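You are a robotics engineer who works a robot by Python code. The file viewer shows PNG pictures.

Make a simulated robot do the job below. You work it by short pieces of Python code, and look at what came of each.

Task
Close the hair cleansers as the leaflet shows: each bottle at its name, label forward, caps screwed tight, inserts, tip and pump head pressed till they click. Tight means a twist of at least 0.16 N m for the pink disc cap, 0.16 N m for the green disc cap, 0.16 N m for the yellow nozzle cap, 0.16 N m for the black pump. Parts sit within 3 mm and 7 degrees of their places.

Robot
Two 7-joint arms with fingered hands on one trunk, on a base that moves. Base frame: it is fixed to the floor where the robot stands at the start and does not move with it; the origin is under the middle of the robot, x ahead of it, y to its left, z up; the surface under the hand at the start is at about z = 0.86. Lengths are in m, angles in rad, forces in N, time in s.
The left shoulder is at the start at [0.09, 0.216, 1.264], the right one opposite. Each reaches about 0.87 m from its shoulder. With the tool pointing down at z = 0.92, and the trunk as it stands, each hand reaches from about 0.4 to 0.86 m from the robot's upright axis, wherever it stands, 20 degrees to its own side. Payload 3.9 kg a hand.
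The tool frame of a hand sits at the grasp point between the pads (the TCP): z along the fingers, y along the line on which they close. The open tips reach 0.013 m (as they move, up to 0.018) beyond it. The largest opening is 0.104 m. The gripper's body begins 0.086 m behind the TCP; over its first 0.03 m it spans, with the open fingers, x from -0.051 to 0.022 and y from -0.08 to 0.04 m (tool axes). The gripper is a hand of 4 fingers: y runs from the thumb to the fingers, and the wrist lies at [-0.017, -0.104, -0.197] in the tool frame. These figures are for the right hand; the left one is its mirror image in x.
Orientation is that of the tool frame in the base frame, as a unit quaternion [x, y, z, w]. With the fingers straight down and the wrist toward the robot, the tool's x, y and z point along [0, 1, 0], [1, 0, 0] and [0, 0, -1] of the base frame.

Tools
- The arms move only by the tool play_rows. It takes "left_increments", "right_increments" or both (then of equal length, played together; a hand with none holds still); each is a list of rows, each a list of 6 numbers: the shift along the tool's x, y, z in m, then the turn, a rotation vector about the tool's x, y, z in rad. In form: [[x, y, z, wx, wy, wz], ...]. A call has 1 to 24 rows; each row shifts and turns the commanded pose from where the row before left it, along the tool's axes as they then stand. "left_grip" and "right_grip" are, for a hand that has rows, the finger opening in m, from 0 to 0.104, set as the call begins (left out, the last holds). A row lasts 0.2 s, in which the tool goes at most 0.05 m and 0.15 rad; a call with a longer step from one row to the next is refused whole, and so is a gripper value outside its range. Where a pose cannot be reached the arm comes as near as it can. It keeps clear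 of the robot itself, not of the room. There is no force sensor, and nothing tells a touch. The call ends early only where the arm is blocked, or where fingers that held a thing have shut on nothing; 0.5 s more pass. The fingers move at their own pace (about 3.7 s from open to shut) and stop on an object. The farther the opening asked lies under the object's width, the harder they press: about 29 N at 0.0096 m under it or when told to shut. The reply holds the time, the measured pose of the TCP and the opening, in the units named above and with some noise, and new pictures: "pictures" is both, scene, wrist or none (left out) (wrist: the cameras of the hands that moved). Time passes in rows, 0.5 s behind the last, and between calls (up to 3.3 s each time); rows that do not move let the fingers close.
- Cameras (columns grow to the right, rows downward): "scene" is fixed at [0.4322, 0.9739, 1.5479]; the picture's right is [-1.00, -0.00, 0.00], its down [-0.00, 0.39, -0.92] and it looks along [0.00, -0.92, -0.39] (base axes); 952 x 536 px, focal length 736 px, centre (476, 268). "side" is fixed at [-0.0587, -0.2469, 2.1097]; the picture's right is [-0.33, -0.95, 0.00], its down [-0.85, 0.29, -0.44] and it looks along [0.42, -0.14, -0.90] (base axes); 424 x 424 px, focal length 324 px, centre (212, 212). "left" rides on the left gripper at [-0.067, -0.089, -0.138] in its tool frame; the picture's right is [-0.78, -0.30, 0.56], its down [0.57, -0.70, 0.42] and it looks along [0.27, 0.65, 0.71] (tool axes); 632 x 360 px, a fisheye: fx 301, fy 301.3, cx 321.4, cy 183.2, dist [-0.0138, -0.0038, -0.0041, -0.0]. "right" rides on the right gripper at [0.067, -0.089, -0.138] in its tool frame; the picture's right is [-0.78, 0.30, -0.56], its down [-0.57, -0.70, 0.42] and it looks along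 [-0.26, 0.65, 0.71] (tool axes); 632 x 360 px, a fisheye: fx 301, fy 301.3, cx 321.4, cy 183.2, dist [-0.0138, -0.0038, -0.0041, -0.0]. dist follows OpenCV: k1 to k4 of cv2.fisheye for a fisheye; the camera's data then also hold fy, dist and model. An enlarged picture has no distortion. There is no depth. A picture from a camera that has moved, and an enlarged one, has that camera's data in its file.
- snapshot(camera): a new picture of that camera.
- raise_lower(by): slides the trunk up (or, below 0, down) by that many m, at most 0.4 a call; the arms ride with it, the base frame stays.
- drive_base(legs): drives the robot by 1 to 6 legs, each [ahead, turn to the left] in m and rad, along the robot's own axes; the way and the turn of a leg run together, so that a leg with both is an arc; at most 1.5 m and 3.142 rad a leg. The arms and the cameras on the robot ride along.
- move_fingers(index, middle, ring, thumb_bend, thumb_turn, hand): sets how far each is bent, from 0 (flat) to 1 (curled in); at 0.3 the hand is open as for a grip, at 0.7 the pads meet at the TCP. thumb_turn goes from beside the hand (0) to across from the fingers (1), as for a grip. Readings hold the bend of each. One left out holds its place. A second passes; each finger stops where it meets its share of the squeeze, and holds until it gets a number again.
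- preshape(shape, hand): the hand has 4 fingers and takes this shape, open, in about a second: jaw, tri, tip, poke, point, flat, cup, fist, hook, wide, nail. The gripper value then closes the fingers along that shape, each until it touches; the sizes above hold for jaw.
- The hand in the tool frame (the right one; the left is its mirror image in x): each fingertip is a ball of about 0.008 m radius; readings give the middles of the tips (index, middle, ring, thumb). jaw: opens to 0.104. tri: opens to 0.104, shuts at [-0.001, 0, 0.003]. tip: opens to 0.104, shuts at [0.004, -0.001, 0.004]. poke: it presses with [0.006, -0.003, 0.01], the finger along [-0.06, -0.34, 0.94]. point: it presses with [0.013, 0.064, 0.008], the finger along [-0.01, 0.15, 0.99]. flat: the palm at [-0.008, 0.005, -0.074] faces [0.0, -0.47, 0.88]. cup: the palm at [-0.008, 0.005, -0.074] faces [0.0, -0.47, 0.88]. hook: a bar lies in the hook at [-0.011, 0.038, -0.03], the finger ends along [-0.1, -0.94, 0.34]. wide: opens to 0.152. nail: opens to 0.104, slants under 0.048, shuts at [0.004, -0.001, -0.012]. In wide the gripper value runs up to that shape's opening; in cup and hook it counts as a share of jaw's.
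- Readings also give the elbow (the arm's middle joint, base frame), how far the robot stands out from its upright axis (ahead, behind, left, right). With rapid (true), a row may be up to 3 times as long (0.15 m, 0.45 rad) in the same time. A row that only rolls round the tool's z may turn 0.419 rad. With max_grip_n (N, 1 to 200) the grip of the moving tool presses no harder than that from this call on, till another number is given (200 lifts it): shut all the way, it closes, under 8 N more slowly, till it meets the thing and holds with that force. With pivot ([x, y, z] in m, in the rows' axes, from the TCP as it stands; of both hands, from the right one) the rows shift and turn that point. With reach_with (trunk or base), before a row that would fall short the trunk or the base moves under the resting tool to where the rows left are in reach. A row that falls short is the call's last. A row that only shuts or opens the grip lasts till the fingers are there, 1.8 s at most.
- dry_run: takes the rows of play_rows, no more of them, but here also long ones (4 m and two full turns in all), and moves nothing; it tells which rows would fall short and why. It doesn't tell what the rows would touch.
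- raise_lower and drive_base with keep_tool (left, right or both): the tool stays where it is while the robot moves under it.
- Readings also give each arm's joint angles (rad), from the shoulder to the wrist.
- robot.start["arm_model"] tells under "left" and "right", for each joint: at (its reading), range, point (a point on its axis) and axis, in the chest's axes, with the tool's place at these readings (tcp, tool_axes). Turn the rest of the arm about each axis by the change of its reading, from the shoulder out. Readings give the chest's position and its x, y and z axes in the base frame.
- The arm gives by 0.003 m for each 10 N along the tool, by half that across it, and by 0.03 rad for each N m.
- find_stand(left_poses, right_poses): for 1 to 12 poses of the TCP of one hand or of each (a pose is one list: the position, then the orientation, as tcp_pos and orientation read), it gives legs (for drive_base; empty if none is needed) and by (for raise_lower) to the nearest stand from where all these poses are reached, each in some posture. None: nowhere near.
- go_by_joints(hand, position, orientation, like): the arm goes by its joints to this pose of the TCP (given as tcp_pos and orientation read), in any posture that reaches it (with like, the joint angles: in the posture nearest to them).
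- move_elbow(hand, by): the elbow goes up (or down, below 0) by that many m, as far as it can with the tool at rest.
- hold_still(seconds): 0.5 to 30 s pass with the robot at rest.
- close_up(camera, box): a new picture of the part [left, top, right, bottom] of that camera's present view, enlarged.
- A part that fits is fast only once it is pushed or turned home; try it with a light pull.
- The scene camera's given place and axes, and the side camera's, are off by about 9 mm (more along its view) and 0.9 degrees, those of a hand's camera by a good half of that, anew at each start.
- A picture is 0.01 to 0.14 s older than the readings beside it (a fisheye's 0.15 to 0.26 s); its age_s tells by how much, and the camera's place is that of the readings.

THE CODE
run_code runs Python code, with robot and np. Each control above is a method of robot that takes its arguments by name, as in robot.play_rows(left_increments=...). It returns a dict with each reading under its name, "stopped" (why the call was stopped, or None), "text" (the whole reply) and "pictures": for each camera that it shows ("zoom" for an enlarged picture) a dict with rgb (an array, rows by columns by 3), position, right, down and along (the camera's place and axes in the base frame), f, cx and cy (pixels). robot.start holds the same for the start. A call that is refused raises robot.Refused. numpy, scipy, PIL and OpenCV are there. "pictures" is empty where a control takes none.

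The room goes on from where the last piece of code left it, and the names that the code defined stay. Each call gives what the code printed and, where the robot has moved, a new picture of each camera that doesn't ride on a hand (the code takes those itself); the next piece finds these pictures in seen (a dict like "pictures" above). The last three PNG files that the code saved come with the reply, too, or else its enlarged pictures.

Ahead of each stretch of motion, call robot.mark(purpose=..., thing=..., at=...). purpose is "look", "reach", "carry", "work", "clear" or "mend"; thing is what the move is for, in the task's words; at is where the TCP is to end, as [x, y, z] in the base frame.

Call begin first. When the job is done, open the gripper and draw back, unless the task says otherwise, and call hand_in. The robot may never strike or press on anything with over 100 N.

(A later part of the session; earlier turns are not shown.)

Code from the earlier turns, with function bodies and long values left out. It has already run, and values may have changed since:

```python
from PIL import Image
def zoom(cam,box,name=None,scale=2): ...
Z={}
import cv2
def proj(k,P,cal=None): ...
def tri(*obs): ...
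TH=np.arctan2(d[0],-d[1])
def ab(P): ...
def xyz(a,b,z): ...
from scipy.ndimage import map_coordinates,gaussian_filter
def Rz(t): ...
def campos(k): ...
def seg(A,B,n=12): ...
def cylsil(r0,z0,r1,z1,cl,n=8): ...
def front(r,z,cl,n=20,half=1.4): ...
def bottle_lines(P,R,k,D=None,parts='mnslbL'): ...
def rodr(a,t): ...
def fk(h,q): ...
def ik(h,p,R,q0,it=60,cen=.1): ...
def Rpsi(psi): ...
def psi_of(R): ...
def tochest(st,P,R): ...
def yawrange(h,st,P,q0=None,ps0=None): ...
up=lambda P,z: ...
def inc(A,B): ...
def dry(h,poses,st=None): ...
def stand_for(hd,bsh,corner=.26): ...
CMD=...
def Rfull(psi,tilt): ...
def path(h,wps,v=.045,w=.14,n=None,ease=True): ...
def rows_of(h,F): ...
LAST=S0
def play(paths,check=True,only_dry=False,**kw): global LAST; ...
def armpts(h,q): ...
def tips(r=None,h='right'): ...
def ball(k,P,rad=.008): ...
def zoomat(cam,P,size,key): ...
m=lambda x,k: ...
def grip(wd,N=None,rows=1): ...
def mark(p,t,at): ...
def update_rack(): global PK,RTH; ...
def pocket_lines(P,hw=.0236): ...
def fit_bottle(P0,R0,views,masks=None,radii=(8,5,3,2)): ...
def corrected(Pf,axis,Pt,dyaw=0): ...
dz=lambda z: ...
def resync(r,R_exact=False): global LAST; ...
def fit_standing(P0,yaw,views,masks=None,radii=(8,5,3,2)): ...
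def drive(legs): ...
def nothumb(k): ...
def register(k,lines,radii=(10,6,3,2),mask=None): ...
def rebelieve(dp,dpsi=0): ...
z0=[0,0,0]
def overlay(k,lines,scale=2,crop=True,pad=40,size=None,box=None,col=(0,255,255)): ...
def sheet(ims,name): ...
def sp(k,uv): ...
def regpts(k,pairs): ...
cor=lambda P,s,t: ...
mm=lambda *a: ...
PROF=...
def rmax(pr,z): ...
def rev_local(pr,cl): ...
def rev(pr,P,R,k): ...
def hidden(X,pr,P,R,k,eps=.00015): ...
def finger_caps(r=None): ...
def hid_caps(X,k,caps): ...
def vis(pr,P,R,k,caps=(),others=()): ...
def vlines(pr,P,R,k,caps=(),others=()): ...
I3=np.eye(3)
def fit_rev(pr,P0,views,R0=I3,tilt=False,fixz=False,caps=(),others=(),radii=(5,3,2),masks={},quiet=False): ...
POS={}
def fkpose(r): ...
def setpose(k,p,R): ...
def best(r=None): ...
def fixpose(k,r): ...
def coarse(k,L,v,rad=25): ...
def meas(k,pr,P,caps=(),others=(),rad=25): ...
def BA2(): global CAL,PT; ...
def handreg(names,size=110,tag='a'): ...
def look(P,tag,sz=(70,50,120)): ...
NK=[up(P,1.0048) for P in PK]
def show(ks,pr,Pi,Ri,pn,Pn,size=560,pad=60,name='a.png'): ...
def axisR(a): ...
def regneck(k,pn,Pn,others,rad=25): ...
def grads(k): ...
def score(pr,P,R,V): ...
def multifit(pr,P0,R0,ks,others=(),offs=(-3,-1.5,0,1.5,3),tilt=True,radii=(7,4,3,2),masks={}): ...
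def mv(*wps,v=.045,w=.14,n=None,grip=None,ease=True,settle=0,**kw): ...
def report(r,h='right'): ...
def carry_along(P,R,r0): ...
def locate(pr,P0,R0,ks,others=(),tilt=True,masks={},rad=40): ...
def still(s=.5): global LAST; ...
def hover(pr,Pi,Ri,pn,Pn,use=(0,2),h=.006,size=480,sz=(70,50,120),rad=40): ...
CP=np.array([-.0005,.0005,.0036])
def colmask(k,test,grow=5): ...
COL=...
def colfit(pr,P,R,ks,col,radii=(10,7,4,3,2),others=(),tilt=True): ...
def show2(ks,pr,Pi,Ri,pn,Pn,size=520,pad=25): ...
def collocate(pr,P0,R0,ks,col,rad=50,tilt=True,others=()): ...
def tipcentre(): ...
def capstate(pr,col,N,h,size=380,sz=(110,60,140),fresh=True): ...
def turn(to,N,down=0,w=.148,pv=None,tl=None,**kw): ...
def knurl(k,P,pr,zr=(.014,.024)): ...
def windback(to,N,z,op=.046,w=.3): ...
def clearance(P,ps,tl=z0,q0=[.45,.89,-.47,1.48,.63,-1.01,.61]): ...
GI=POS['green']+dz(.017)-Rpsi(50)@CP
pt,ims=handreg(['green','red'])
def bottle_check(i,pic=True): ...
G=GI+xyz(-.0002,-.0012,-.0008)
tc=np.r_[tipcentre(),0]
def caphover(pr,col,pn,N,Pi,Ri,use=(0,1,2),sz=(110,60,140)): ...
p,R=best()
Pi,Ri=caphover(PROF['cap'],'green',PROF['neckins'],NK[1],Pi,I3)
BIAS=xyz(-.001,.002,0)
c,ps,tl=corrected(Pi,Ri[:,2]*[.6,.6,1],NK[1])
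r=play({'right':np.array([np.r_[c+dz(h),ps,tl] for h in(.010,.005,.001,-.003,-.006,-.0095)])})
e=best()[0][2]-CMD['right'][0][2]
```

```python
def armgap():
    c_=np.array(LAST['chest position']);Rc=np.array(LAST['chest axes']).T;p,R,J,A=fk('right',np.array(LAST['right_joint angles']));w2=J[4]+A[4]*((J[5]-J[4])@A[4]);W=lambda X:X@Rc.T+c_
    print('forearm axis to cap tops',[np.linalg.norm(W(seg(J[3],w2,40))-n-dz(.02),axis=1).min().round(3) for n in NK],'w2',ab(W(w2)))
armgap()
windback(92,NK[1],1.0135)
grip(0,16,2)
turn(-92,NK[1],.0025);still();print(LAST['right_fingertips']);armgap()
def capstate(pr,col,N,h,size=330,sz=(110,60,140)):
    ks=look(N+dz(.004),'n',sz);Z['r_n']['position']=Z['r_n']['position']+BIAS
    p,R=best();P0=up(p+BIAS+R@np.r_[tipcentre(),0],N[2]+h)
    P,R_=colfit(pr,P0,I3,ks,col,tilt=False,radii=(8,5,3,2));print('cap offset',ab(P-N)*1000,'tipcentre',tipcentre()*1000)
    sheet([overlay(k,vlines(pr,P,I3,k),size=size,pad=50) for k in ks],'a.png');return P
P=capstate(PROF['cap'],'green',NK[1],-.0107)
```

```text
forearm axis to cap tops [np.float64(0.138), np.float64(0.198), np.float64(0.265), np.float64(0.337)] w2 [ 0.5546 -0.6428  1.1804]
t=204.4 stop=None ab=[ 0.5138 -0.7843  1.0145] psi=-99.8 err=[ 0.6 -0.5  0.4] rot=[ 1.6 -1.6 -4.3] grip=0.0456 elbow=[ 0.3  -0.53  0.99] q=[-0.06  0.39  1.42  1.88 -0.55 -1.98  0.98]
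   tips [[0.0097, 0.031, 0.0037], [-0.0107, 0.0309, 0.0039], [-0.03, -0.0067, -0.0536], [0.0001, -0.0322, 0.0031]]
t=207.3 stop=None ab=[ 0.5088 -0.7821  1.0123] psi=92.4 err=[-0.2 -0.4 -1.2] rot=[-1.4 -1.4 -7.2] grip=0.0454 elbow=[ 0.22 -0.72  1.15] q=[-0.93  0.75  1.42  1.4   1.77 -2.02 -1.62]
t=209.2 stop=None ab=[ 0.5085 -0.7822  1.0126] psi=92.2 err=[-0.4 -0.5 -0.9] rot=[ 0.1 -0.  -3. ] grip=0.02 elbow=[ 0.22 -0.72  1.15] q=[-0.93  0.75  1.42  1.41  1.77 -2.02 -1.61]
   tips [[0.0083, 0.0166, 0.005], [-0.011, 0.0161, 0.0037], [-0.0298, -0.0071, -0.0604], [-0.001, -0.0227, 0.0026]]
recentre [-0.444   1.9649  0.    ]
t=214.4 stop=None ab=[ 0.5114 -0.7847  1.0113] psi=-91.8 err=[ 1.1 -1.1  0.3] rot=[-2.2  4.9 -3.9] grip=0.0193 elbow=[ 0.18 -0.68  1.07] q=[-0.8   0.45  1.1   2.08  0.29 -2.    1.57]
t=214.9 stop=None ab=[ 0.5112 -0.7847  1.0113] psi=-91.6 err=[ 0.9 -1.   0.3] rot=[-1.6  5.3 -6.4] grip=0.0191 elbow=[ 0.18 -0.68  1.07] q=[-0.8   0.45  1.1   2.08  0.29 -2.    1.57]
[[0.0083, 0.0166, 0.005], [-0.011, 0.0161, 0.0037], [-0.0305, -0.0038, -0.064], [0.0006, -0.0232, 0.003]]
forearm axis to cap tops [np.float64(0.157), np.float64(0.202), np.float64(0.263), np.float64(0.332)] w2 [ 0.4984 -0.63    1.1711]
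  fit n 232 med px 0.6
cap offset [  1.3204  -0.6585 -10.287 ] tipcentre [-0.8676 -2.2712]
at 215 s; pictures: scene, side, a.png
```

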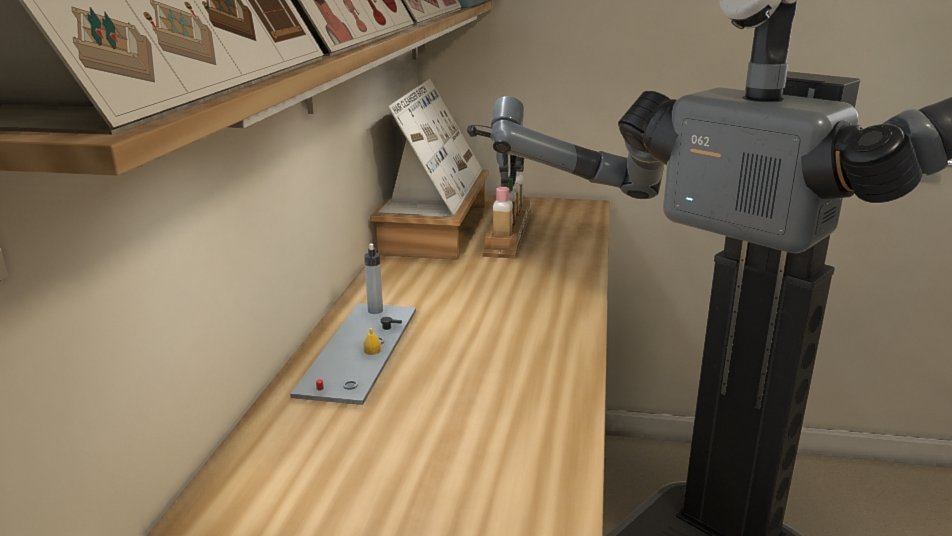

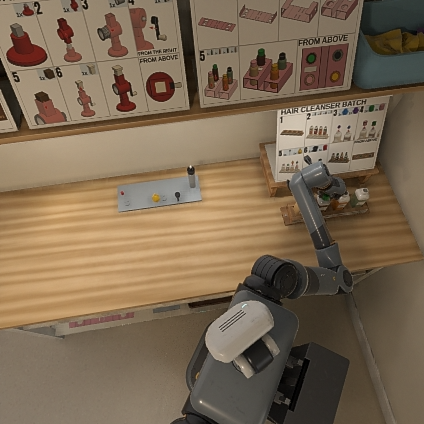

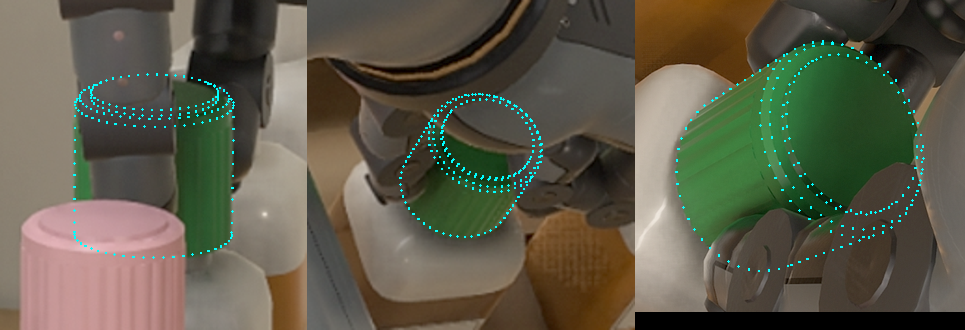

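```python
windback(95,NK[1],1.0115)
grip(0,16,2)
turn(-50,NK[1],.0017)
turn(-93,NK[1],.0003,w=.13);still();print(LAST['right_fingertips'])
P=capstate(PROF['cap'],'green',NK[1],-.0125)
```

```text
t=216.3 stop=None ab=[ 0.5115 -0.784   1.0115] psi=-91.6 err=[ 1.2 -0.4  0.5] rot=[-0.4  5.3 -6.2] grip=0.0457 elbow=[ 0.18 -0.68  1.07] q=[-0.79  0.45  1.1   2.08  0.3  -2.    1.57]
   tips [[0.0093, 0.0312, 0.0045], [-0.0109, 0.0307, 0.0044], [-0.0303, -0.007, -0.0548], [0.0006, -0.0319, 0.0023]]
t=219.2 stop=None ab=[ 0.5095 -0.7821  1.0115] psi=95.4 err=[ 0.6 -0.4 -0. ] rot=[ 0.2 -0.7 -6.8] grip=0.0457 elbow=[ 0.23 -0.72  1.16] q=[-0.95  0.77  1.39  1.39  1.79 -2.02 -1.67]
t=221.2 stop=None ab=[ 0.5087 -0.7827  1.0115] psi=95.1 err=[-0.3 -1.   0. ] rot=[ 3.4  0.1 -1.1] grip=0.0222 elbow=[ 0.23 -0.72  1.16] q=[-0.95  0.77  1.39  1.39  1.79 -2.02 -1.66]
   tips [[0.0083, 0.0181, 0.0031], [-0.0116, 0.0181, 0.004], [-0.0299, -0.0073, -0.062], [0.0001, -0.0217, 0.0032]]
recentre [-1.1975  0.4922  0.    ]
t=225.2 stop=None ab=[ 0.5111 -0.7812  1.0106] psi=-50.1 err=[ 0.  -0.2  0.8] rot=[-1.4  3.9  2.2] grip=0.022 elbow=[ 0.14 -0.63  1.03] q=[-0.68  0.21  1.3   2.21  0.35 -1.64  0.73]
recentre [-0.1542  0.1838  0.    ]
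t=227.0 stop=None ab=[ 0.5123 -0.7824  1.0101] psi=-92.5 err=[ 1.3 -0.3  0.6] rot=[-5.8  1.  -8.3] grip=0.0204 elbow=[ 0.17 -0.7   1.09] q=[-0.89  0.49  1.06  2.1   0.39 -1.98  1.68]
t=227.5 stop=None ab=[ 0.5123 -0.7832  1.0107] psi=-92.7 err=[ 1.2 -1.2  1.2] rot=[-1.6  2.3 -5.3] grip=0.0217 elbow=[ 0.17 -0.7   1.09] q=[-0.89  0.49  1.07  2.09  0.39 -1.98  1.68]
[[0.0078, 0.0159, 0.0039], [-0.0108, 0.0192, 0.0042], [-0.03, -0.0042, -0.0661], [0.0035, -0.0215, 0.0022]]
  fit n 212 med px 0.52
cap offset [ -1.7543  -0.3639 -12.701 ] tipcentre [-4.8954 -1.5876]
at 227 s; pictures: scene, side, a.png
```

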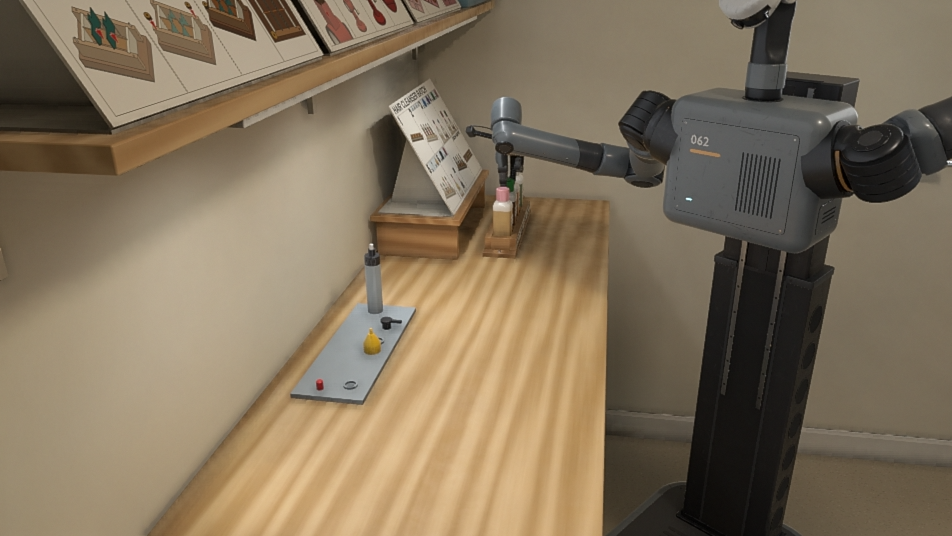

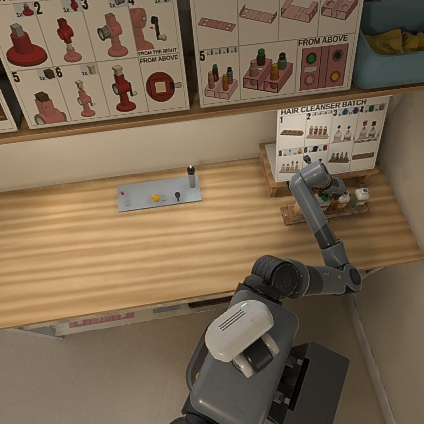

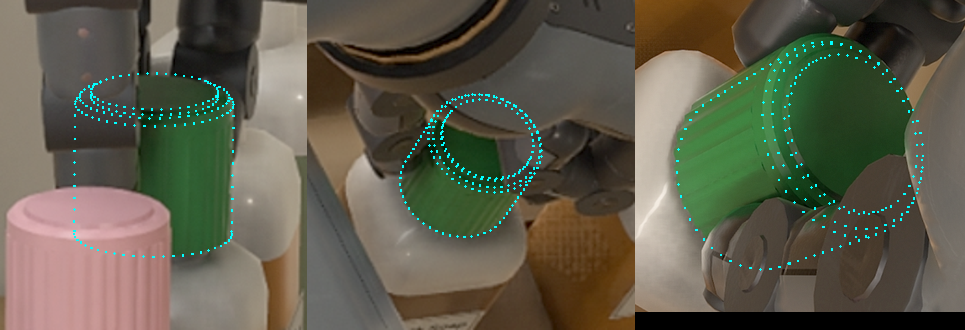

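```python
windback(-25,NK[1],1.0095)
grip(0,24,2)
pv=np.r_[tipcentre(),.0035]
turn(-33,NK[1],0,w=.07,pv=pv);print(LAST['right_fingertips'])
P=capstate(PROF['cap'],'green',NK[1],-.0127)
```

```text
t=228.9 stop=None ab=[ 0.5107 -0.7833  1.0104] psi=-93.1 err=[-0.4 -1.3  0.9] rot=[-0.4  2.   2.6] grip=0.0454 elbow=[ 0.17 -0.7   1.09] q=[-0.88  0.49  1.07  2.09  0.39 -1.99  1.68]
   tips [[0.0101, 0.0306, 0.0039], [-0.0111, 0.03, 0.004], [-0.0302, -0.0065, -0.0547], [0.0015, -0.0315, 0.0033]]
t=230.4 stop=None ab=[ 0.5096 -0.7819  1.0087] psi=-25.0 err=[-0.1 -0.7 -0.8] rot=[-5.2  1.9  0.4] grip=0.0455 elbow=[ 0.1  -0.66  1.07] q=[-0.88  0.19  1.32  2.2   0.75 -1.39  0.39]
t=232.3 stop=None ab=[ 0.5093 -0.7821  1.0087] psi=-25.2 err=[-0.3 -0.9 -0.8] rot=[-5.1  2.7  3.5] grip=0.0204 elbow=[ 0.1  -0.66  1.07] q=[-0.88  0.19  1.32  2.2   0.75 -1.39  0.39]
   tips [[0.0078, 0.0192, 0.0041], [-0.0114, 0.0182, 0.0035], [-0.0296, -0.007, -0.0607], [-0.0013, -0.0204, 0.003]]
recentre [-0.1635  0.4556  0.    ]
t=233.1 stop=None ab=[ 0.51   -0.7814  1.0091] psi=-32.8 err=[ 0.4 -0.7 -0.4] rot=[ 0.8 -0.8 -3.2] grip=0.0195 elbow=[ 0.1  -0.66  1.06] q=[-0.86  0.2   1.3   2.22  0.64 -1.44  0.53]
[[0.0084, 0.0177, 0.0041], [-0.0114, 0.0182, 0.0035], [-0.0299, -0.0053, -0.0638], [-0.0036, -0.0208, 0.0028]]
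  fit n 159 med px 0.54
cap offset [ -0.3389  -0.9493 -12.7386] tipcentre [-1.9581 -0.1916]
at 233 s; pictures: scene, side, a.png
```

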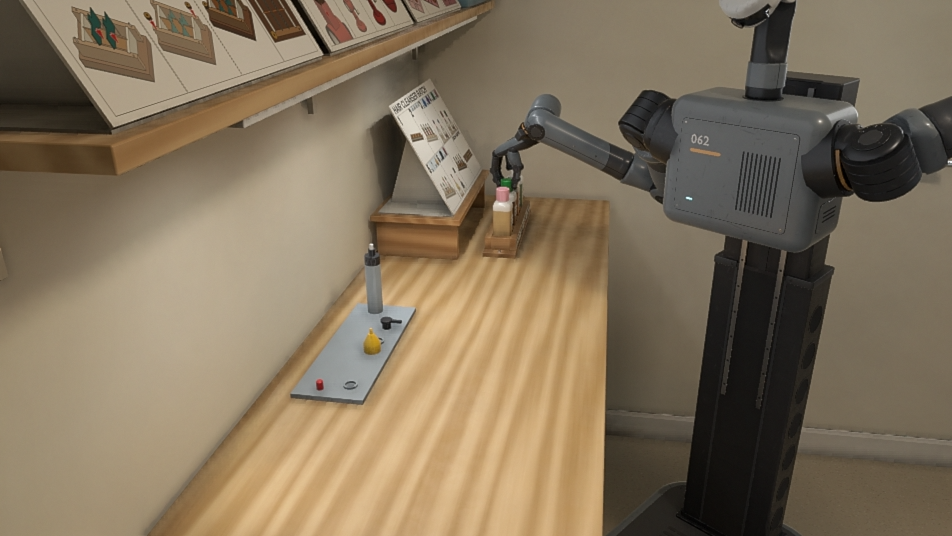

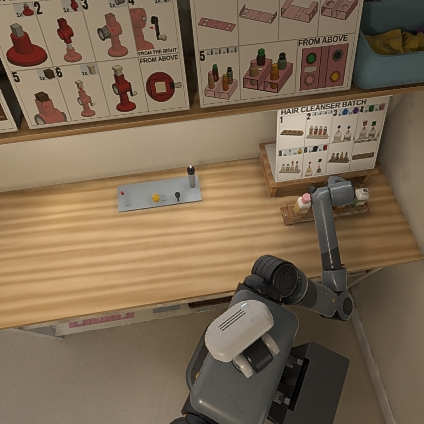

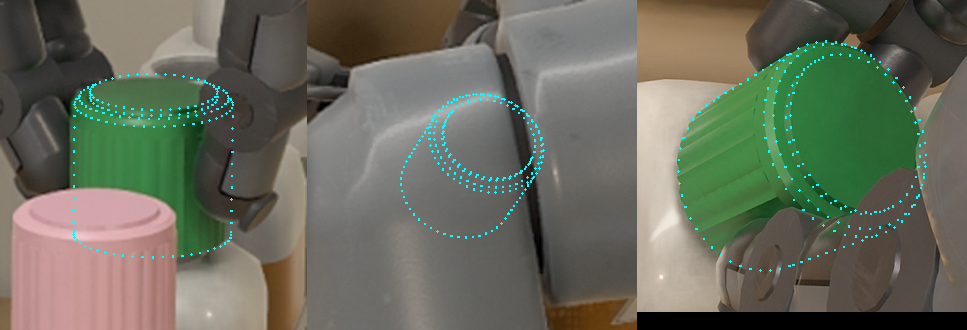

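```python
Z['sc_a']=Z['sc_n'];Pa=P
turn(-42,NK[1],0,w=.08,pv=pv);print(LAST['right_fingertips'])
P=capstate(PROF['cap'],'green',NK[1],-.0127)
def strip(k,P,zr=(.016,.026)):
    an,o=knurl(k,P,None,zr);o=o-gaussian_filter(o,(0,25));o=np.clip(128+o*14,0,255).astype(np.uint8);return cv2.resize(o,(1120,70))
Image.fromarray(np.r_[strip('sc_a',Pa),strip('sc_n',P)]).save('b.png')
```

```text
recentre [0. 0. 0.]
t=234.1 stop=None ab=[ 0.5092 -0.7821  1.0087] psi=-41.5 err=[-0.6 -1.3 -0.8] rot=[-3.7 -0.4 -9.4] grip=0.0196 elbow=[ 0.11 -0.66  1.06] q=[-0.83  0.2   1.27  2.22  0.52 -1.51  0.68]
[[0.0084, 0.0177, 0.0041], [-0.0114, 0.0182, 0.0035], [-0.0306, -0.0032, -0.0635], [-0.004, -0.0214, 0.0022]]
  fit n 151 med px 0.49
cap offset [ -0.9792  -1.1597 -12.9977] tipcentre [-1.9666 -0.5286]
at 234 s; pictures: scene, side, a.png, b.png
```

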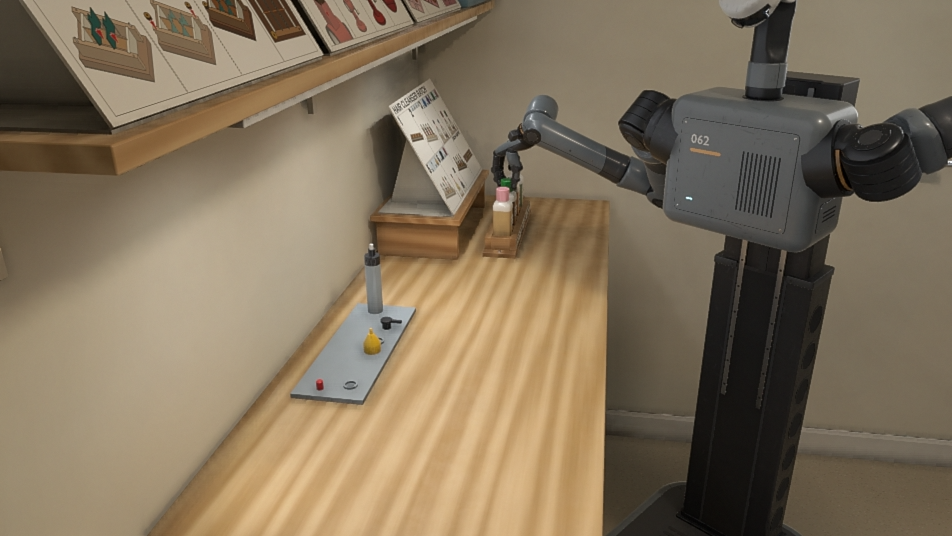

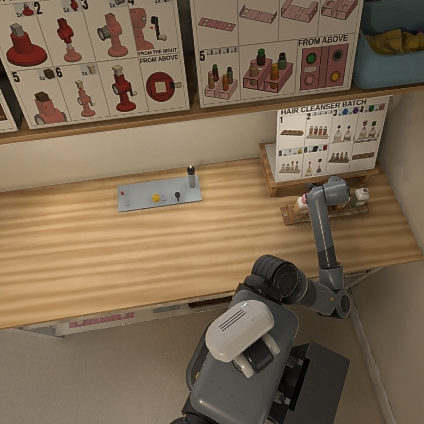

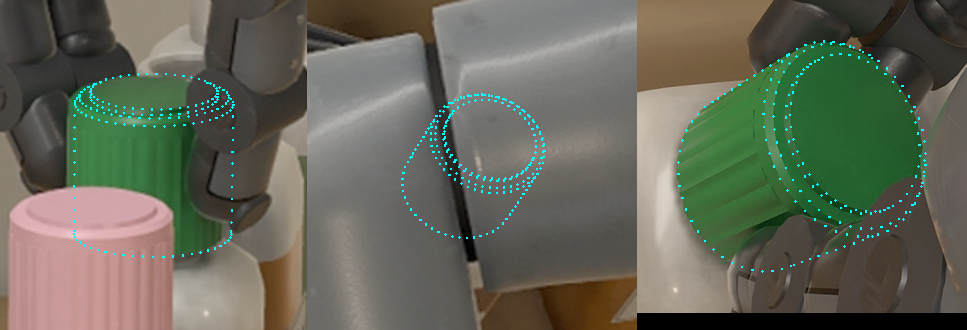

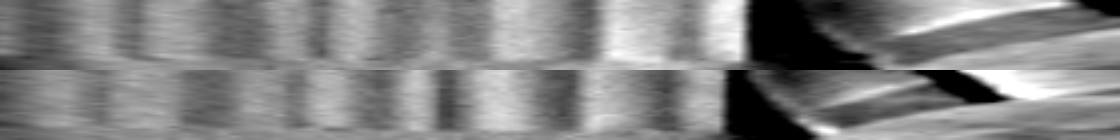

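```python
turn(-48,NK[1],0,w=.08,pv=pv);print(LAST['right_fingertips'])
mark('clear','green disc cap',CMD['right'][0]+dz(.04))
grip(.05)
for ps in(0,20,40): clearance(POS['ytip']+dz(.014),ps)
zoom('side',[276,146,304,176],'a.png',1.6)
```

```text
recentre [0. 0. 0.]
t=235.0 stop=None ab=[ 0.5098 -0.7816  1.009 ] psi=-47.5 err=[-0.  -0.8 -0.5] rot=[-2.5 -1.7 -9.1] grip=0.0202 elbow=[ 0.12 -0.65  1.05] q=[-0.8   0.22  1.25  2.22  0.44 -1.57  0.78]
[[0.0084, 0.0177, 0.0041], [-0.0114, 0.0182, 0.0035], [-0.0306, -0.0032, -0.0635], [0.0002, -0.0204, 0.0034]]
t=236.4 stop=None ab=[ 0.5093 -0.7818  1.0087] psi=-48.1 err=[-0.6 -1.  -0.8] rot=[-1.9 -4.5  1.8] grip=0.0495 elbow=[ 0.12 -0.65  1.05] q=[-0.8   0.22  1.25  2.22  0.44 -1.57  0.79]
   tips [[0.0098, 0.0321, 0.0039], [-0.0109, 0.0329, 0.0037], [-0.0299, -0.0069, -0.0555], [0.0003, -0.0343, 0.0025]]
0 e 0.0 forearm 0.239 wrist 0.218 flange 0.177 w2 [ 0.5231 -0.1195  1.0449] wrist [ 0.5711 -0.133   1.0811]
20 e 0.0 forearm 0.22 wrist 0.187 flange 0.158 w2 [ 0.5325 -0.1548  1.0485] wrist [ 0.5832 -0.1677  1.0811]
40 e 0.0 forearm 0.196 wrist 0.154 flange 0.138 w2 [ 0.5518 -0.181   1.0569] wrist [ 0.6064 -0.1962  1.0811]
at 236 s; pictures: scene, side, a.png
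```

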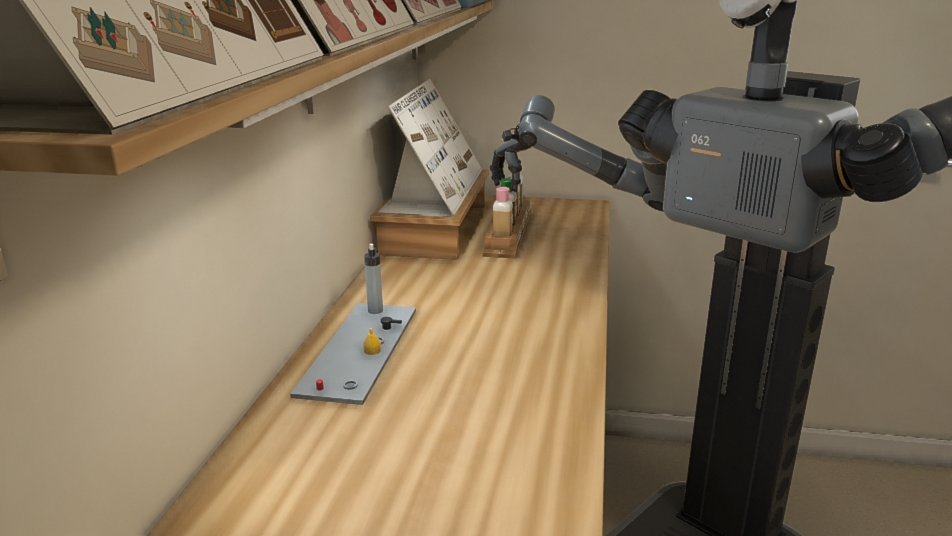

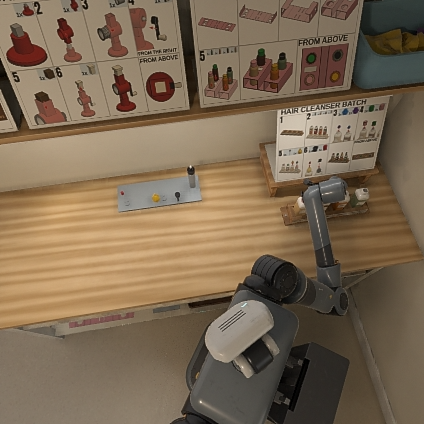

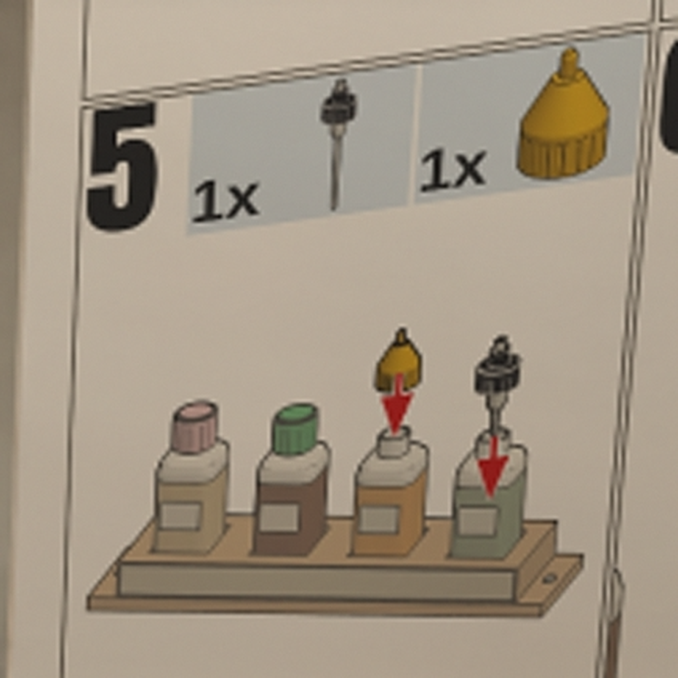

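```python
p=CMD['right'][0];GI=POS['ytip']+dz(.012)-Rpsi(15)@CP
mark('reach','yellow nozzle cap',GI)
mv((up(p,1.05),-42,z0),(xyz(.555,-.67,1.075),-22,z0),(xyz(.62,-.43,1.08),2),(xyz(.645,-.21,1.06),12),(GI+dz(.11)+xyz(-.004,-.008,0),15),(GI+dz(.03),15),v=.046,w=.148);still()
pt,ims=handreg(['ytip','red','ring1']);print('true-cmd',ab(pt-CMD['right'][0])*1000)
R=best()[1];T=np.array(LAST['right_fingertips'])@R.T+pt;zoomat('scene',pt-dz(.012),110,'sc_h12')
sheet(ims[:1]+[overlay('sc_h12',[ball('sc_h12',t) for t in T[[0,1,3]]]+vlines(PROF['yel'],POS['ytip'],I3,'sc_h12'),size=400,pad=20)]+bottle_check(1)[1:],'a.png')
zoomat('scene',NK[2]+xyz(0,-.04,0),90,'sc_nk');zoomat('side',NK[2]+xyz(0,-.04,0),60,'si_nk')
for i in(2,3): print(ab(fit_rev(PROF['neck'],up(NK[i],1.0046),['si_nk'],quiet=True,fixz=True)[0]))
```

```text
t=240.9 stop=None ab=[ 0.6749 -0.1163  0.9155] psi=14.9 err=[-0.1 -0.5 -0.6] rot=[-1.5 -3.9  2.6] grip=0.0495 elbow=[ 0.44 -0.48  1.09] q=[ 0.35  0.98 -0.45  1.66  0.43 -1.3   1.21]
t=241.4 stop=None ab=[ 0.6745 -0.1157  0.916 ] psi=14.9 err=[-0.4  0.1 -0.2] rot=[-3.1 -1.8  1.9] grip=0.0495 elbow=[ 0.44 -0.48  1.09] q=[ 0.35  0.98 -0.45  1.66  0.43 -1.3   1.21]
shift [ 1.1525 -0.1398 -0.1056] res [np.float64(0.01), np.float64(0.14), np.float64(0.18)]
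true-cmd [ 0.7052 -0.0464 -0.296 ]
  fit n 140 med px 0.26
[ 0.5085 -0.7802  1.0045] 176.9221562725023
[ 0.5092 -0.8593  1.0046]
[ 0.5079 -0.9391  1.0046]
at 241 s; pictures: scene, side, a.png
```

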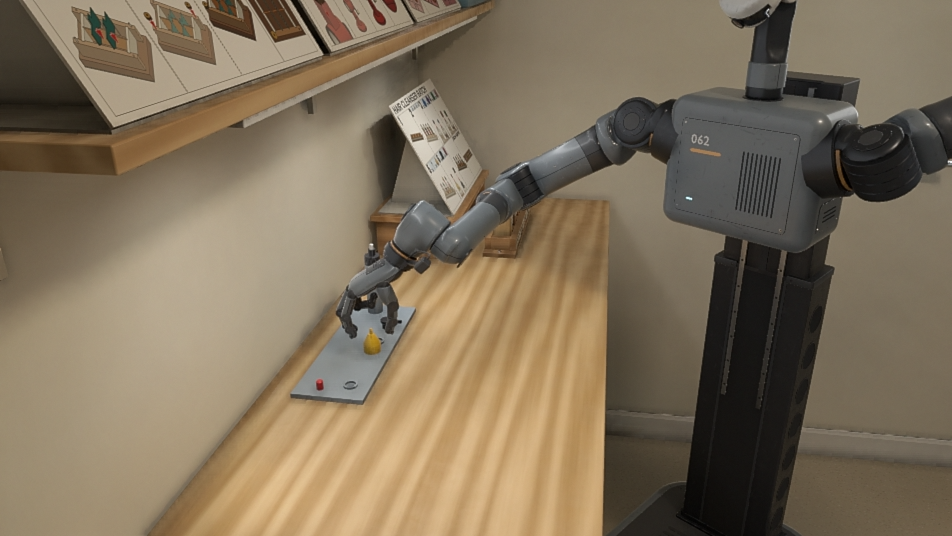

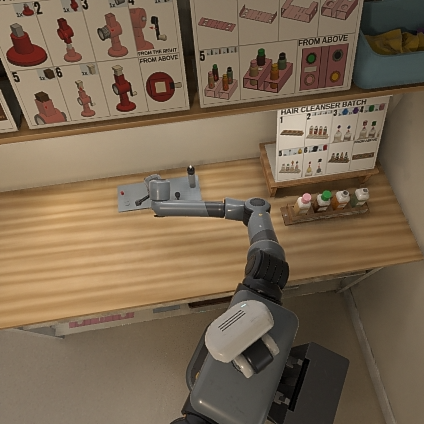

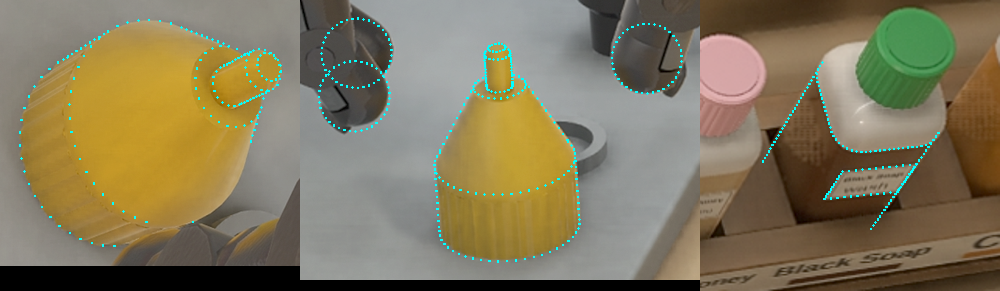

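```python
NK[2]=xyz(.5092,-.8592,1.0046);NK[3]=xyz(.5079,-.9391,1.0046)
G=GI+xyz(-.0004,0,-.0008)
mv((G,15,z0),v=.01)
r=grip(0,14,2);r0=LAST;assert .018<r['right_grip_width']<.035
tc=np.r_[tipcentre(),0];c=up(NK[2]-BIAS-Rpsi(85)@tc,NK[2][2]+.015)
mark('carry','yellow nozzle cap',c-dz(.007))
mv((G+dz(.07)+xyz(-.003,0,0),17),(G+dz(.15)+xyz(-.025,-.05,0),24),(xyz(.62,-.3,1.08),35),(xyz(.58,-.55,1.085),55),(xyz(.52,-.83,1.075),82),(c+dz(.028),85),(c+dz(.008),85),v=.045);still()
p,R=best();Pi=p+BIAS+R@np.r_[tipcentre(),.0145];print('pred',ab(Pi-NK[2])*1000)
Pi,Ri=caphover(PROF['yel'],'yel',PROF['neck'],NK[2],Pi,I3,sz=(110,60,150))
```

```text
t=242.6 stop=None ab=[ 0.675  -0.1164  0.8845] psi=14.9 err=[ 0.4 -0.6 -0.9] rot=[-2.4 -2.7  1.8] grip=0.0495 elbow=[ 0.44 -0.48  1.08] q=[ 0.33  0.94 -0.48  1.61  0.38 -1.24  1.22]
t=244.6 stop=None ab=[ 0.6751 -0.1162  0.8851] psi=14.9 err=[ 0.5 -0.4 -0.3] rot=[-2.9 -2.   2.3] grip=0.0252 elbow=[ 0.44 -0.48  1.08] q=[ 0.33  0.94 -0.48  1.61  0.38 -1.24  1.22]
   tips [[0.0078, 0.0188, 0.0044], [-0.0109, 0.0177, 0.0035], [-0.0297, -0.008, -0.0594], [-0.0001, -0.0221, 0.0017]]
t=249.5 stop=None ab=[ 0.509  -0.8604  1.0283] psi=85.1 err=[-0.9 -0.   0.7] rot=[-2.9 -0.4 -2. ] grip=0.0245 elbow=[ 0.25 -0.73  1.21] q=[-1.04  0.95  1.41  0.96  1.81 -1.99 -1.8 ]
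t=250.0 stop=None ab=[ 0.5087 -0.8609  1.0283] psi=85.0 err=[-1.2 -0.5  0.7] rot=[-0.3  0.7  0.2] grip=0.0245 elbow=[ 0.25 -0.73  1.2 ] q=[-1.05  0.95  1.41  0.96  1.81 -1.99 -1.8 ]
pred [-1.2055 -0.6443  9.1798]
cam shift [0.2834 2.3019 0.    ]
  fit n 189 med px 0.52
offset [-0.1857  1.172   6.7355] tilt [-0.1599 -0.9179]
at 250 s; pictures: scene, side, a.png
```

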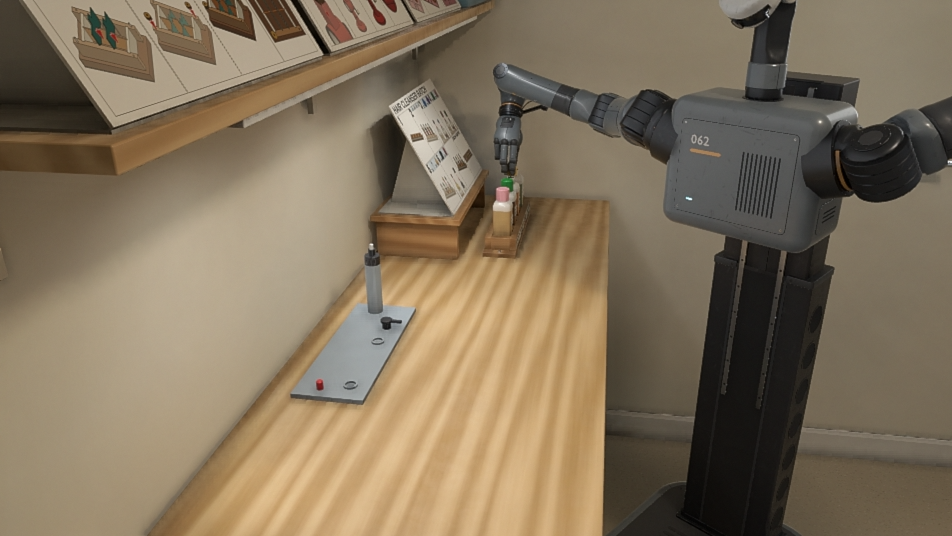

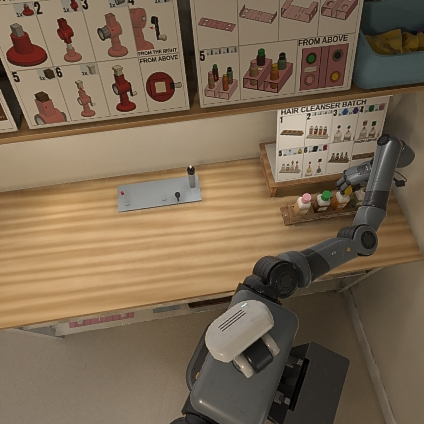

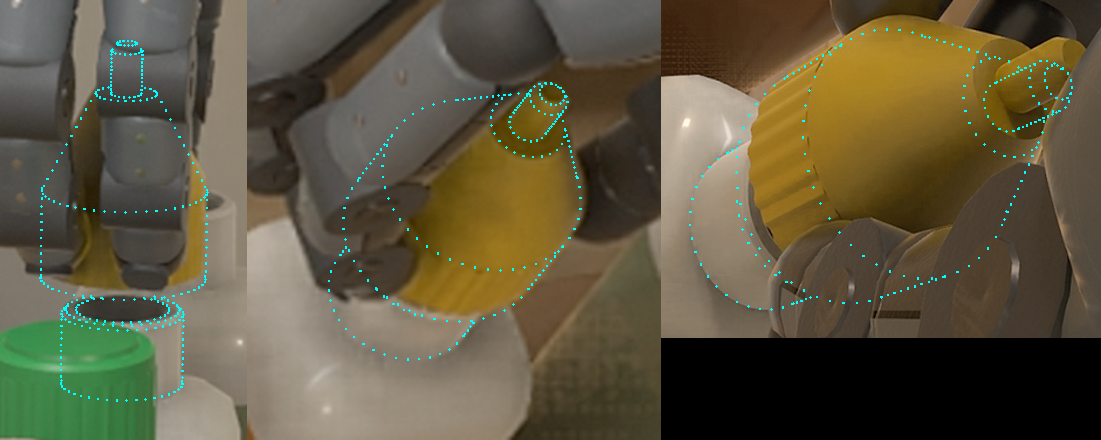

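```python
ks=['sc_n','si_n','r_n']
T_,e=tri(('si_n',sp('si_n',(554,93)),1),('r_n',sp('r_n',(1075,60)),1));print(ab(T_-NK[2]-dz(.047))*1000,e)
def colmulti(pr,Ps,R,ks,col,radii=(6,4,3,2)):
    M={k:colmask(k,COL[col],7) for k in ks};out=[]
    for P0 in Ps:
        P,R_=fit_rev(pr,P0,ks,R,tilt=True,radii=radii,masks=M,quiet=True)
        out.append((score(pr,P,R_,{k:vis(pr,P,R_,k)&M[k](proj(k,np.concatenate(rev(pr,P,R_,k)))) for k in ks}),P,R_))
    out.sort(key=lambda o:-o[0]);print([round(o[0]) for o in out]);return out[0][1:]
Pi,Ri=colmulti(PROF['yel'],[T_-dz(.047),T_-dz(.047)+xyz(0,-.001,0),NK[2]+xyz(0,.002,.009)],I3,ks,'yel')
print('offset',ab(Pi-NK[2])*1000,'tilt',np.degrees(ab(Ri[:,2]))[:2]);show2(ks,PROF['yel'],Pi,Ri,PROF['neck'],NK[2],size=440)
```

```text
[-1.3382  1.7986  9.9445] [0.0003 0.0003]
[1083, 1082, 1079]
offset [-0.1099  2.1831  9.5131] tilt [-1.7112 -0.4996]
at 250 s; pictures: a.png
```

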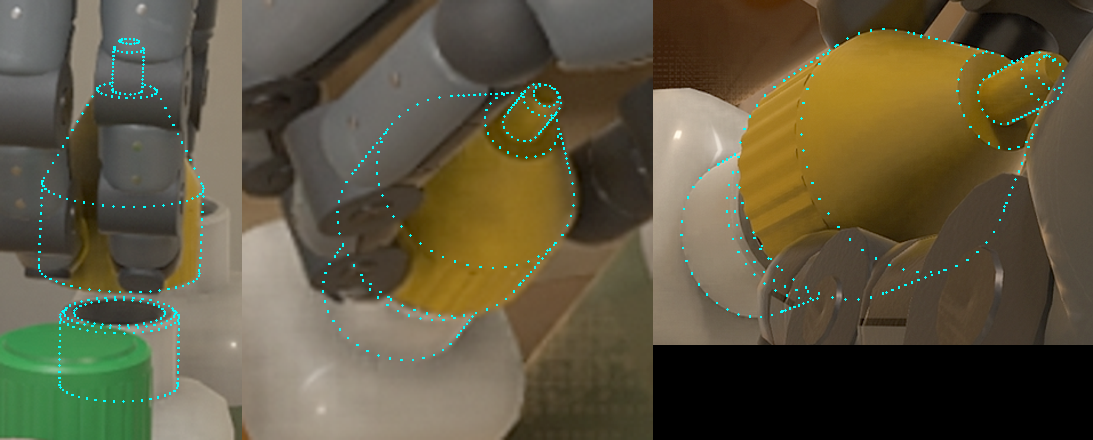

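```python
BIAS=xyz(-.0012,.0032,0)
c,ps,tl=corrected(Pi-xyz(0,.0005,0),Ri[:,2]*[.8,.8,1],NK[2])
r=play({'right':np.array([np.r_[c+dz(h),ps,tl] for h in(.005,.002,-.001,-.004,-.007,-.0098)])});still()
P=capstate(PROF['yel'],'yel',NK[2],-.0065)
```

```text
t=251.4 stop=None ab=[ 0.5097 -0.8626  1.0113] psi=85.0 err=[-0.6 -0.7  3. ] rot=[ 0.6 -2.6  0.5] grip=0.0243 elbow=[ 0.26 -0.73  1.2 ] q=[-1.02  0.96  1.36  0.92  1.78 -1.97 -1.83]
t=251.9 stop=None ab=[ 0.5098 -0.8628  1.0111] psi=85.0 err=[-0.5 -0.9  2.8] rot=[ 1.6 -1.6  0.6] grip=0.0244 elbow=[ 0.26 -0.73  1.2 ] q=[-1.02  0.96  1.36  0.92  1.78 -1.97 -1.83]
  fit n 216 med px 0.48
cap offset [ 0.0687 -1.1424 -7.2926] tipcentre [-0.7439 -1.0144]
at 252 s; pictures: scene, side, a.png
```

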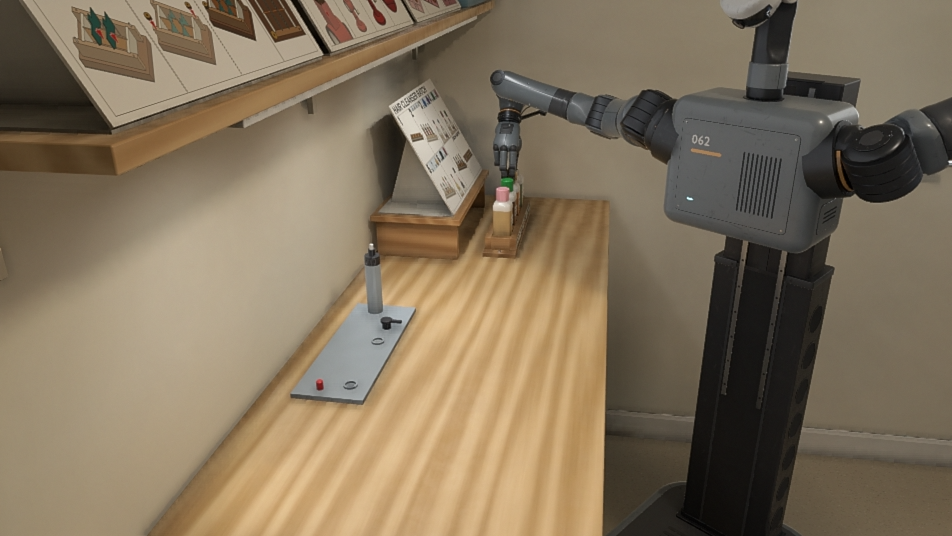

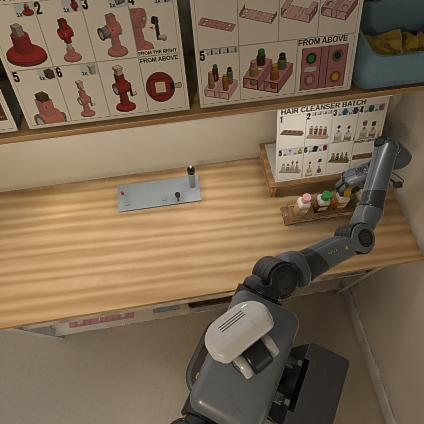

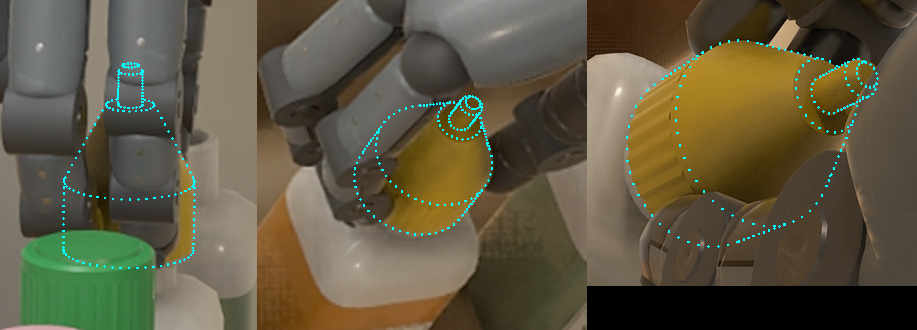

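```python
BIAS=xyz(-.0012,.0024,0)
mark('work','yellow nozzle cap',CMD['right'][0])
turn(-105,NK[2],.0003);print(LAST['right_fingertips']);armgap()
z1=best()[0][2];print(z1);assert z1<1.0102
windback(82,NK[2],1.0105)
grip(0,16,2)
turn(-105,NK[2],.0024);still();print(LAST['right_fingertips']);armgap()
P=capstate(PROF['yel'],'yel',NK[2],-.011)
```

```text
recentre [-0.4465  1.4309  0.    ]
t=257.1 stop=None ab=[ 0.5103 -0.865   1.0098] psi=-105.4 err=[-0.5 -2.2  1.8] rot=[-7.3  4.5  7.4] grip=0.0244 elbow=[ 0.24 -0.64  1.04] q=[-0.52  0.5   1.32  1.74 -0.02 -1.98  1.37]
[[0.008, 0.0184, 0.0038], [-0.0109, 0.0177, 0.0035], [-0.0297, -0.0034, -0.0648], [0.0013, -0.0218, 0.0028]]
forearm axis to cap tops [np.float64(0.121), np.float64(0.145), np.float64(0.199), np.float64(0.266)] w2 [ 0.5425 -0.7159  1.1703]
1.009800644512493
t=258.7 stop=None ab=[ 0.5103 -0.8653  1.0091] psi=-105.4 err=[-0.4 -2.6  1.1] rot=[-7.1  4.2  7.3] grip=0.0461 elbow=[ 0.24 -0.64  1.04] q=[-0.52  0.5   1.32  1.74 -0.02 -1.98  1.37]
   tips [[0.0103, 0.0299, 0.0045], [-0.0111, 0.0314, 0.0039], [-0.0298, -0.0064, -0.0545], [0.0001, -0.0316, 0.0029]]
t=261.6 stop=None ab=[ 0.51   -0.8628  1.0117] psi=81.8 err=[ 0.1 -1.2  1.2] rot=[-3.4 -1.8  4.1] grip=0.0461 elbow=[ 0.26 -0.72  1.17] q=[-0.92  0.91  1.49  0.96  1.63 -2.02 -1.76]
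t=263.5 stop=None ab=[ 0.5096 -0.8627  1.0112] psi=82.0 err=[-0.3 -1.2  0.7] rot=[-1.8 -0.4  0.1] grip=0.0231 elbow=[ 0.26 -0.72  1.17] q=[-0.92  0.91  1.49  0.96  1.63 -2.02 -1.76]
   tips [[0.0079, 0.0193, 0.0042], [-0.0107, 0.0184, 0.0044], [-0.03, -0.007, -0.0613], [-0.0003, -0.0221, 0.0023]]
recentre [0.116  0.5452 0.    ]
t=268.5 stop=None ab=[ 0.5106 -0.8631  1.0093] psi=-105.3 err=[-0.1 -0.9  1.2] rot=[-3.3 -1.9  5.2] grip=0.0232 elbow=[ 0.25 -0.64  1.03] q=[-0.47  0.51  1.34  1.71 -0.08 -1.99  1.31]
t=269.0 stop=None ab=[ 0.5103 -0.8632  1.0092] psi=-105.1 err=[-0.4 -1.   1.1] rot=[-3.1 -3.   2. ] grip=0.0228 elbow=[ 0.25 -0.64  1.03] q=[-0.47  0.51  1.34  1.71 -0.08 -1.99  1.31]
[[0.0079, 0.0193, 0.0042], [-0.0103, 0.0179, 0.0038], [-0.0293, -0.0035, -0.065], [-0.0003, -0.0221, 0.0023]]
forearm axis to cap tops [np.float64(0.116), np.float64(0.143), np.float64(0.199), np.float64(0.266)] w2 [ 0.5495 -0.7162  1.1696]
  fit n 212 med px 0.55
cap offset [  0.4874  -1.2317 -10.5312] tipcentre [ 0.2849 -0.7038]
at 269 s; pictures: scene, side, a.png
```

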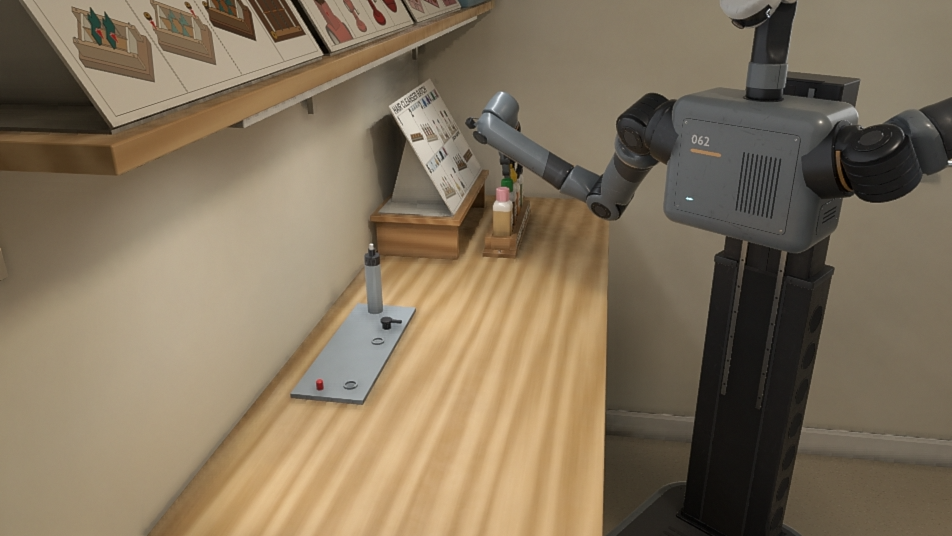

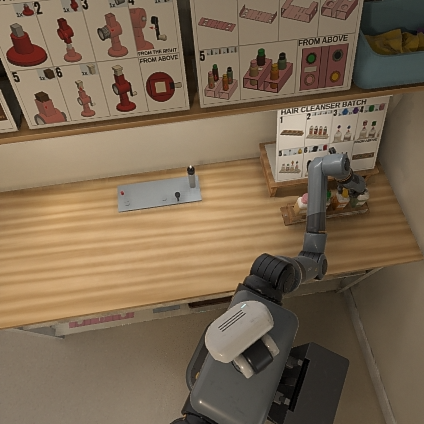

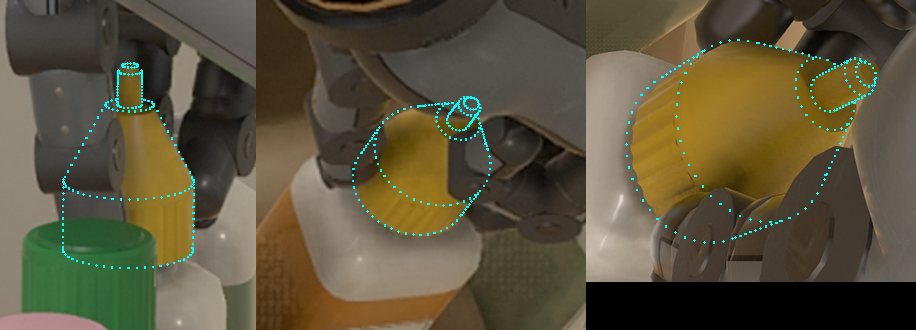

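```python
BIAS=xyz(-.001,.0016,0)
windback(82,NK[2],1.0082)
grip(0,24,2)
turn(-72,NK[2],.0018);print(LAST['right_fingertips'])
pv=np.r_[tipcentre(),.0035]
turn(-94,NK[2],.0002,w=.1,pv=pv);print(LAST['right_fingertips'])
P=capstate(PROF['yel'],'yel',NK[2],-.0125)
```

```text
t=270.3 stop=None ab=[ 0.5105 -0.8635  1.009 ] psi=-105.1 err=[-0.2 -1.2  0.9] rot=[-3.  -3.7  1.2] grip=0.0449 elbow=[ 0.25 -0.64  1.03] q=[-0.47  0.51  1.34  1.71 -0.08 -1.99  1.31]
   tips [[0.0094, 0.0307, 0.0035], [-0.0116, 0.0302, 0.0039], [-0.0303, -0.0075, -0.0554], [-0.0006, -0.0322, 0.0032]]
t=273.2 stop=None ab=[ 0.5108 -0.8624  1.0092] psi=82.1 err=[ 1.  -1.6  1. ] rot=[-2.6 -2.4 -2. ] grip=0.0457 elbow=[ 0.26 -0.72  1.18] q=[-0.92  0.9   1.48  0.97  1.64 -2.01 -1.77]
t=275.3 stop=None ab=[ 0.51   -0.8627  1.0084] psi=81.8 err=[ 0.3 -1.9  0.2] rot=[-0.2 -0.4  2.8] grip=0.0225 elbow=[ 0.26 -0.72  1.18] q=[-0.92  0.9   1.48  0.97  1.64 -2.01 -1.76]
   tips [[0.0079, 0.0191, 0.0043], [-0.0116, 0.0172, 0.0024], [-0.0295, -0.0072, -0.0603], [0.0001, -0.022, 0.0039]]
recentre [0.5766 0.6139 0.    ]
t=280.2 stop=None ab=[ 0.5105 -0.8632  1.0058] psi=-71.9 err=[ 0.1 -1.7 -0.6] rot=[-1.1 -2.1 -1.3] grip=0.0222 elbow=[ 0.18 -0.65  1.03] q=[-0.65  0.36  1.36  1.92  0.22 -1.7   0.93]
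[[0.0081, 0.0177, 0.0032], [-0.0116, 0.0172, 0.0024], [-0.0305, -0.0044, -0.0631], [-0.0019, -0.0216, 0.0022]]
recentre [1.2543 0.2542 0.    ]
t=281.4 stop=None ab=[ 0.5116 -0.8642  1.0063] psi=-94.0 err=[ 0.2 -2.5  0.1] rot=[-2.3  4.8  0.7] grip=0.0215 elbow=[ 0.22 -0.65  1.03] q=[-0.56  0.45  1.32  1.81  0.04 -1.89  1.23]
[[0.0081, 0.0177, 0.0032], [-0.0112, 0.0176, 0.003], [-0.0305, -0.0044, -0.0631], [-0.0033, -0.0214, 0.0013]]
  fit n 152 med px 0.61
cap offset [  0.7992  -2.5956 -12.9297] tipcentre [-1.4548 -0.7261]
at 281 s; pictures: scene, side, a.png
```

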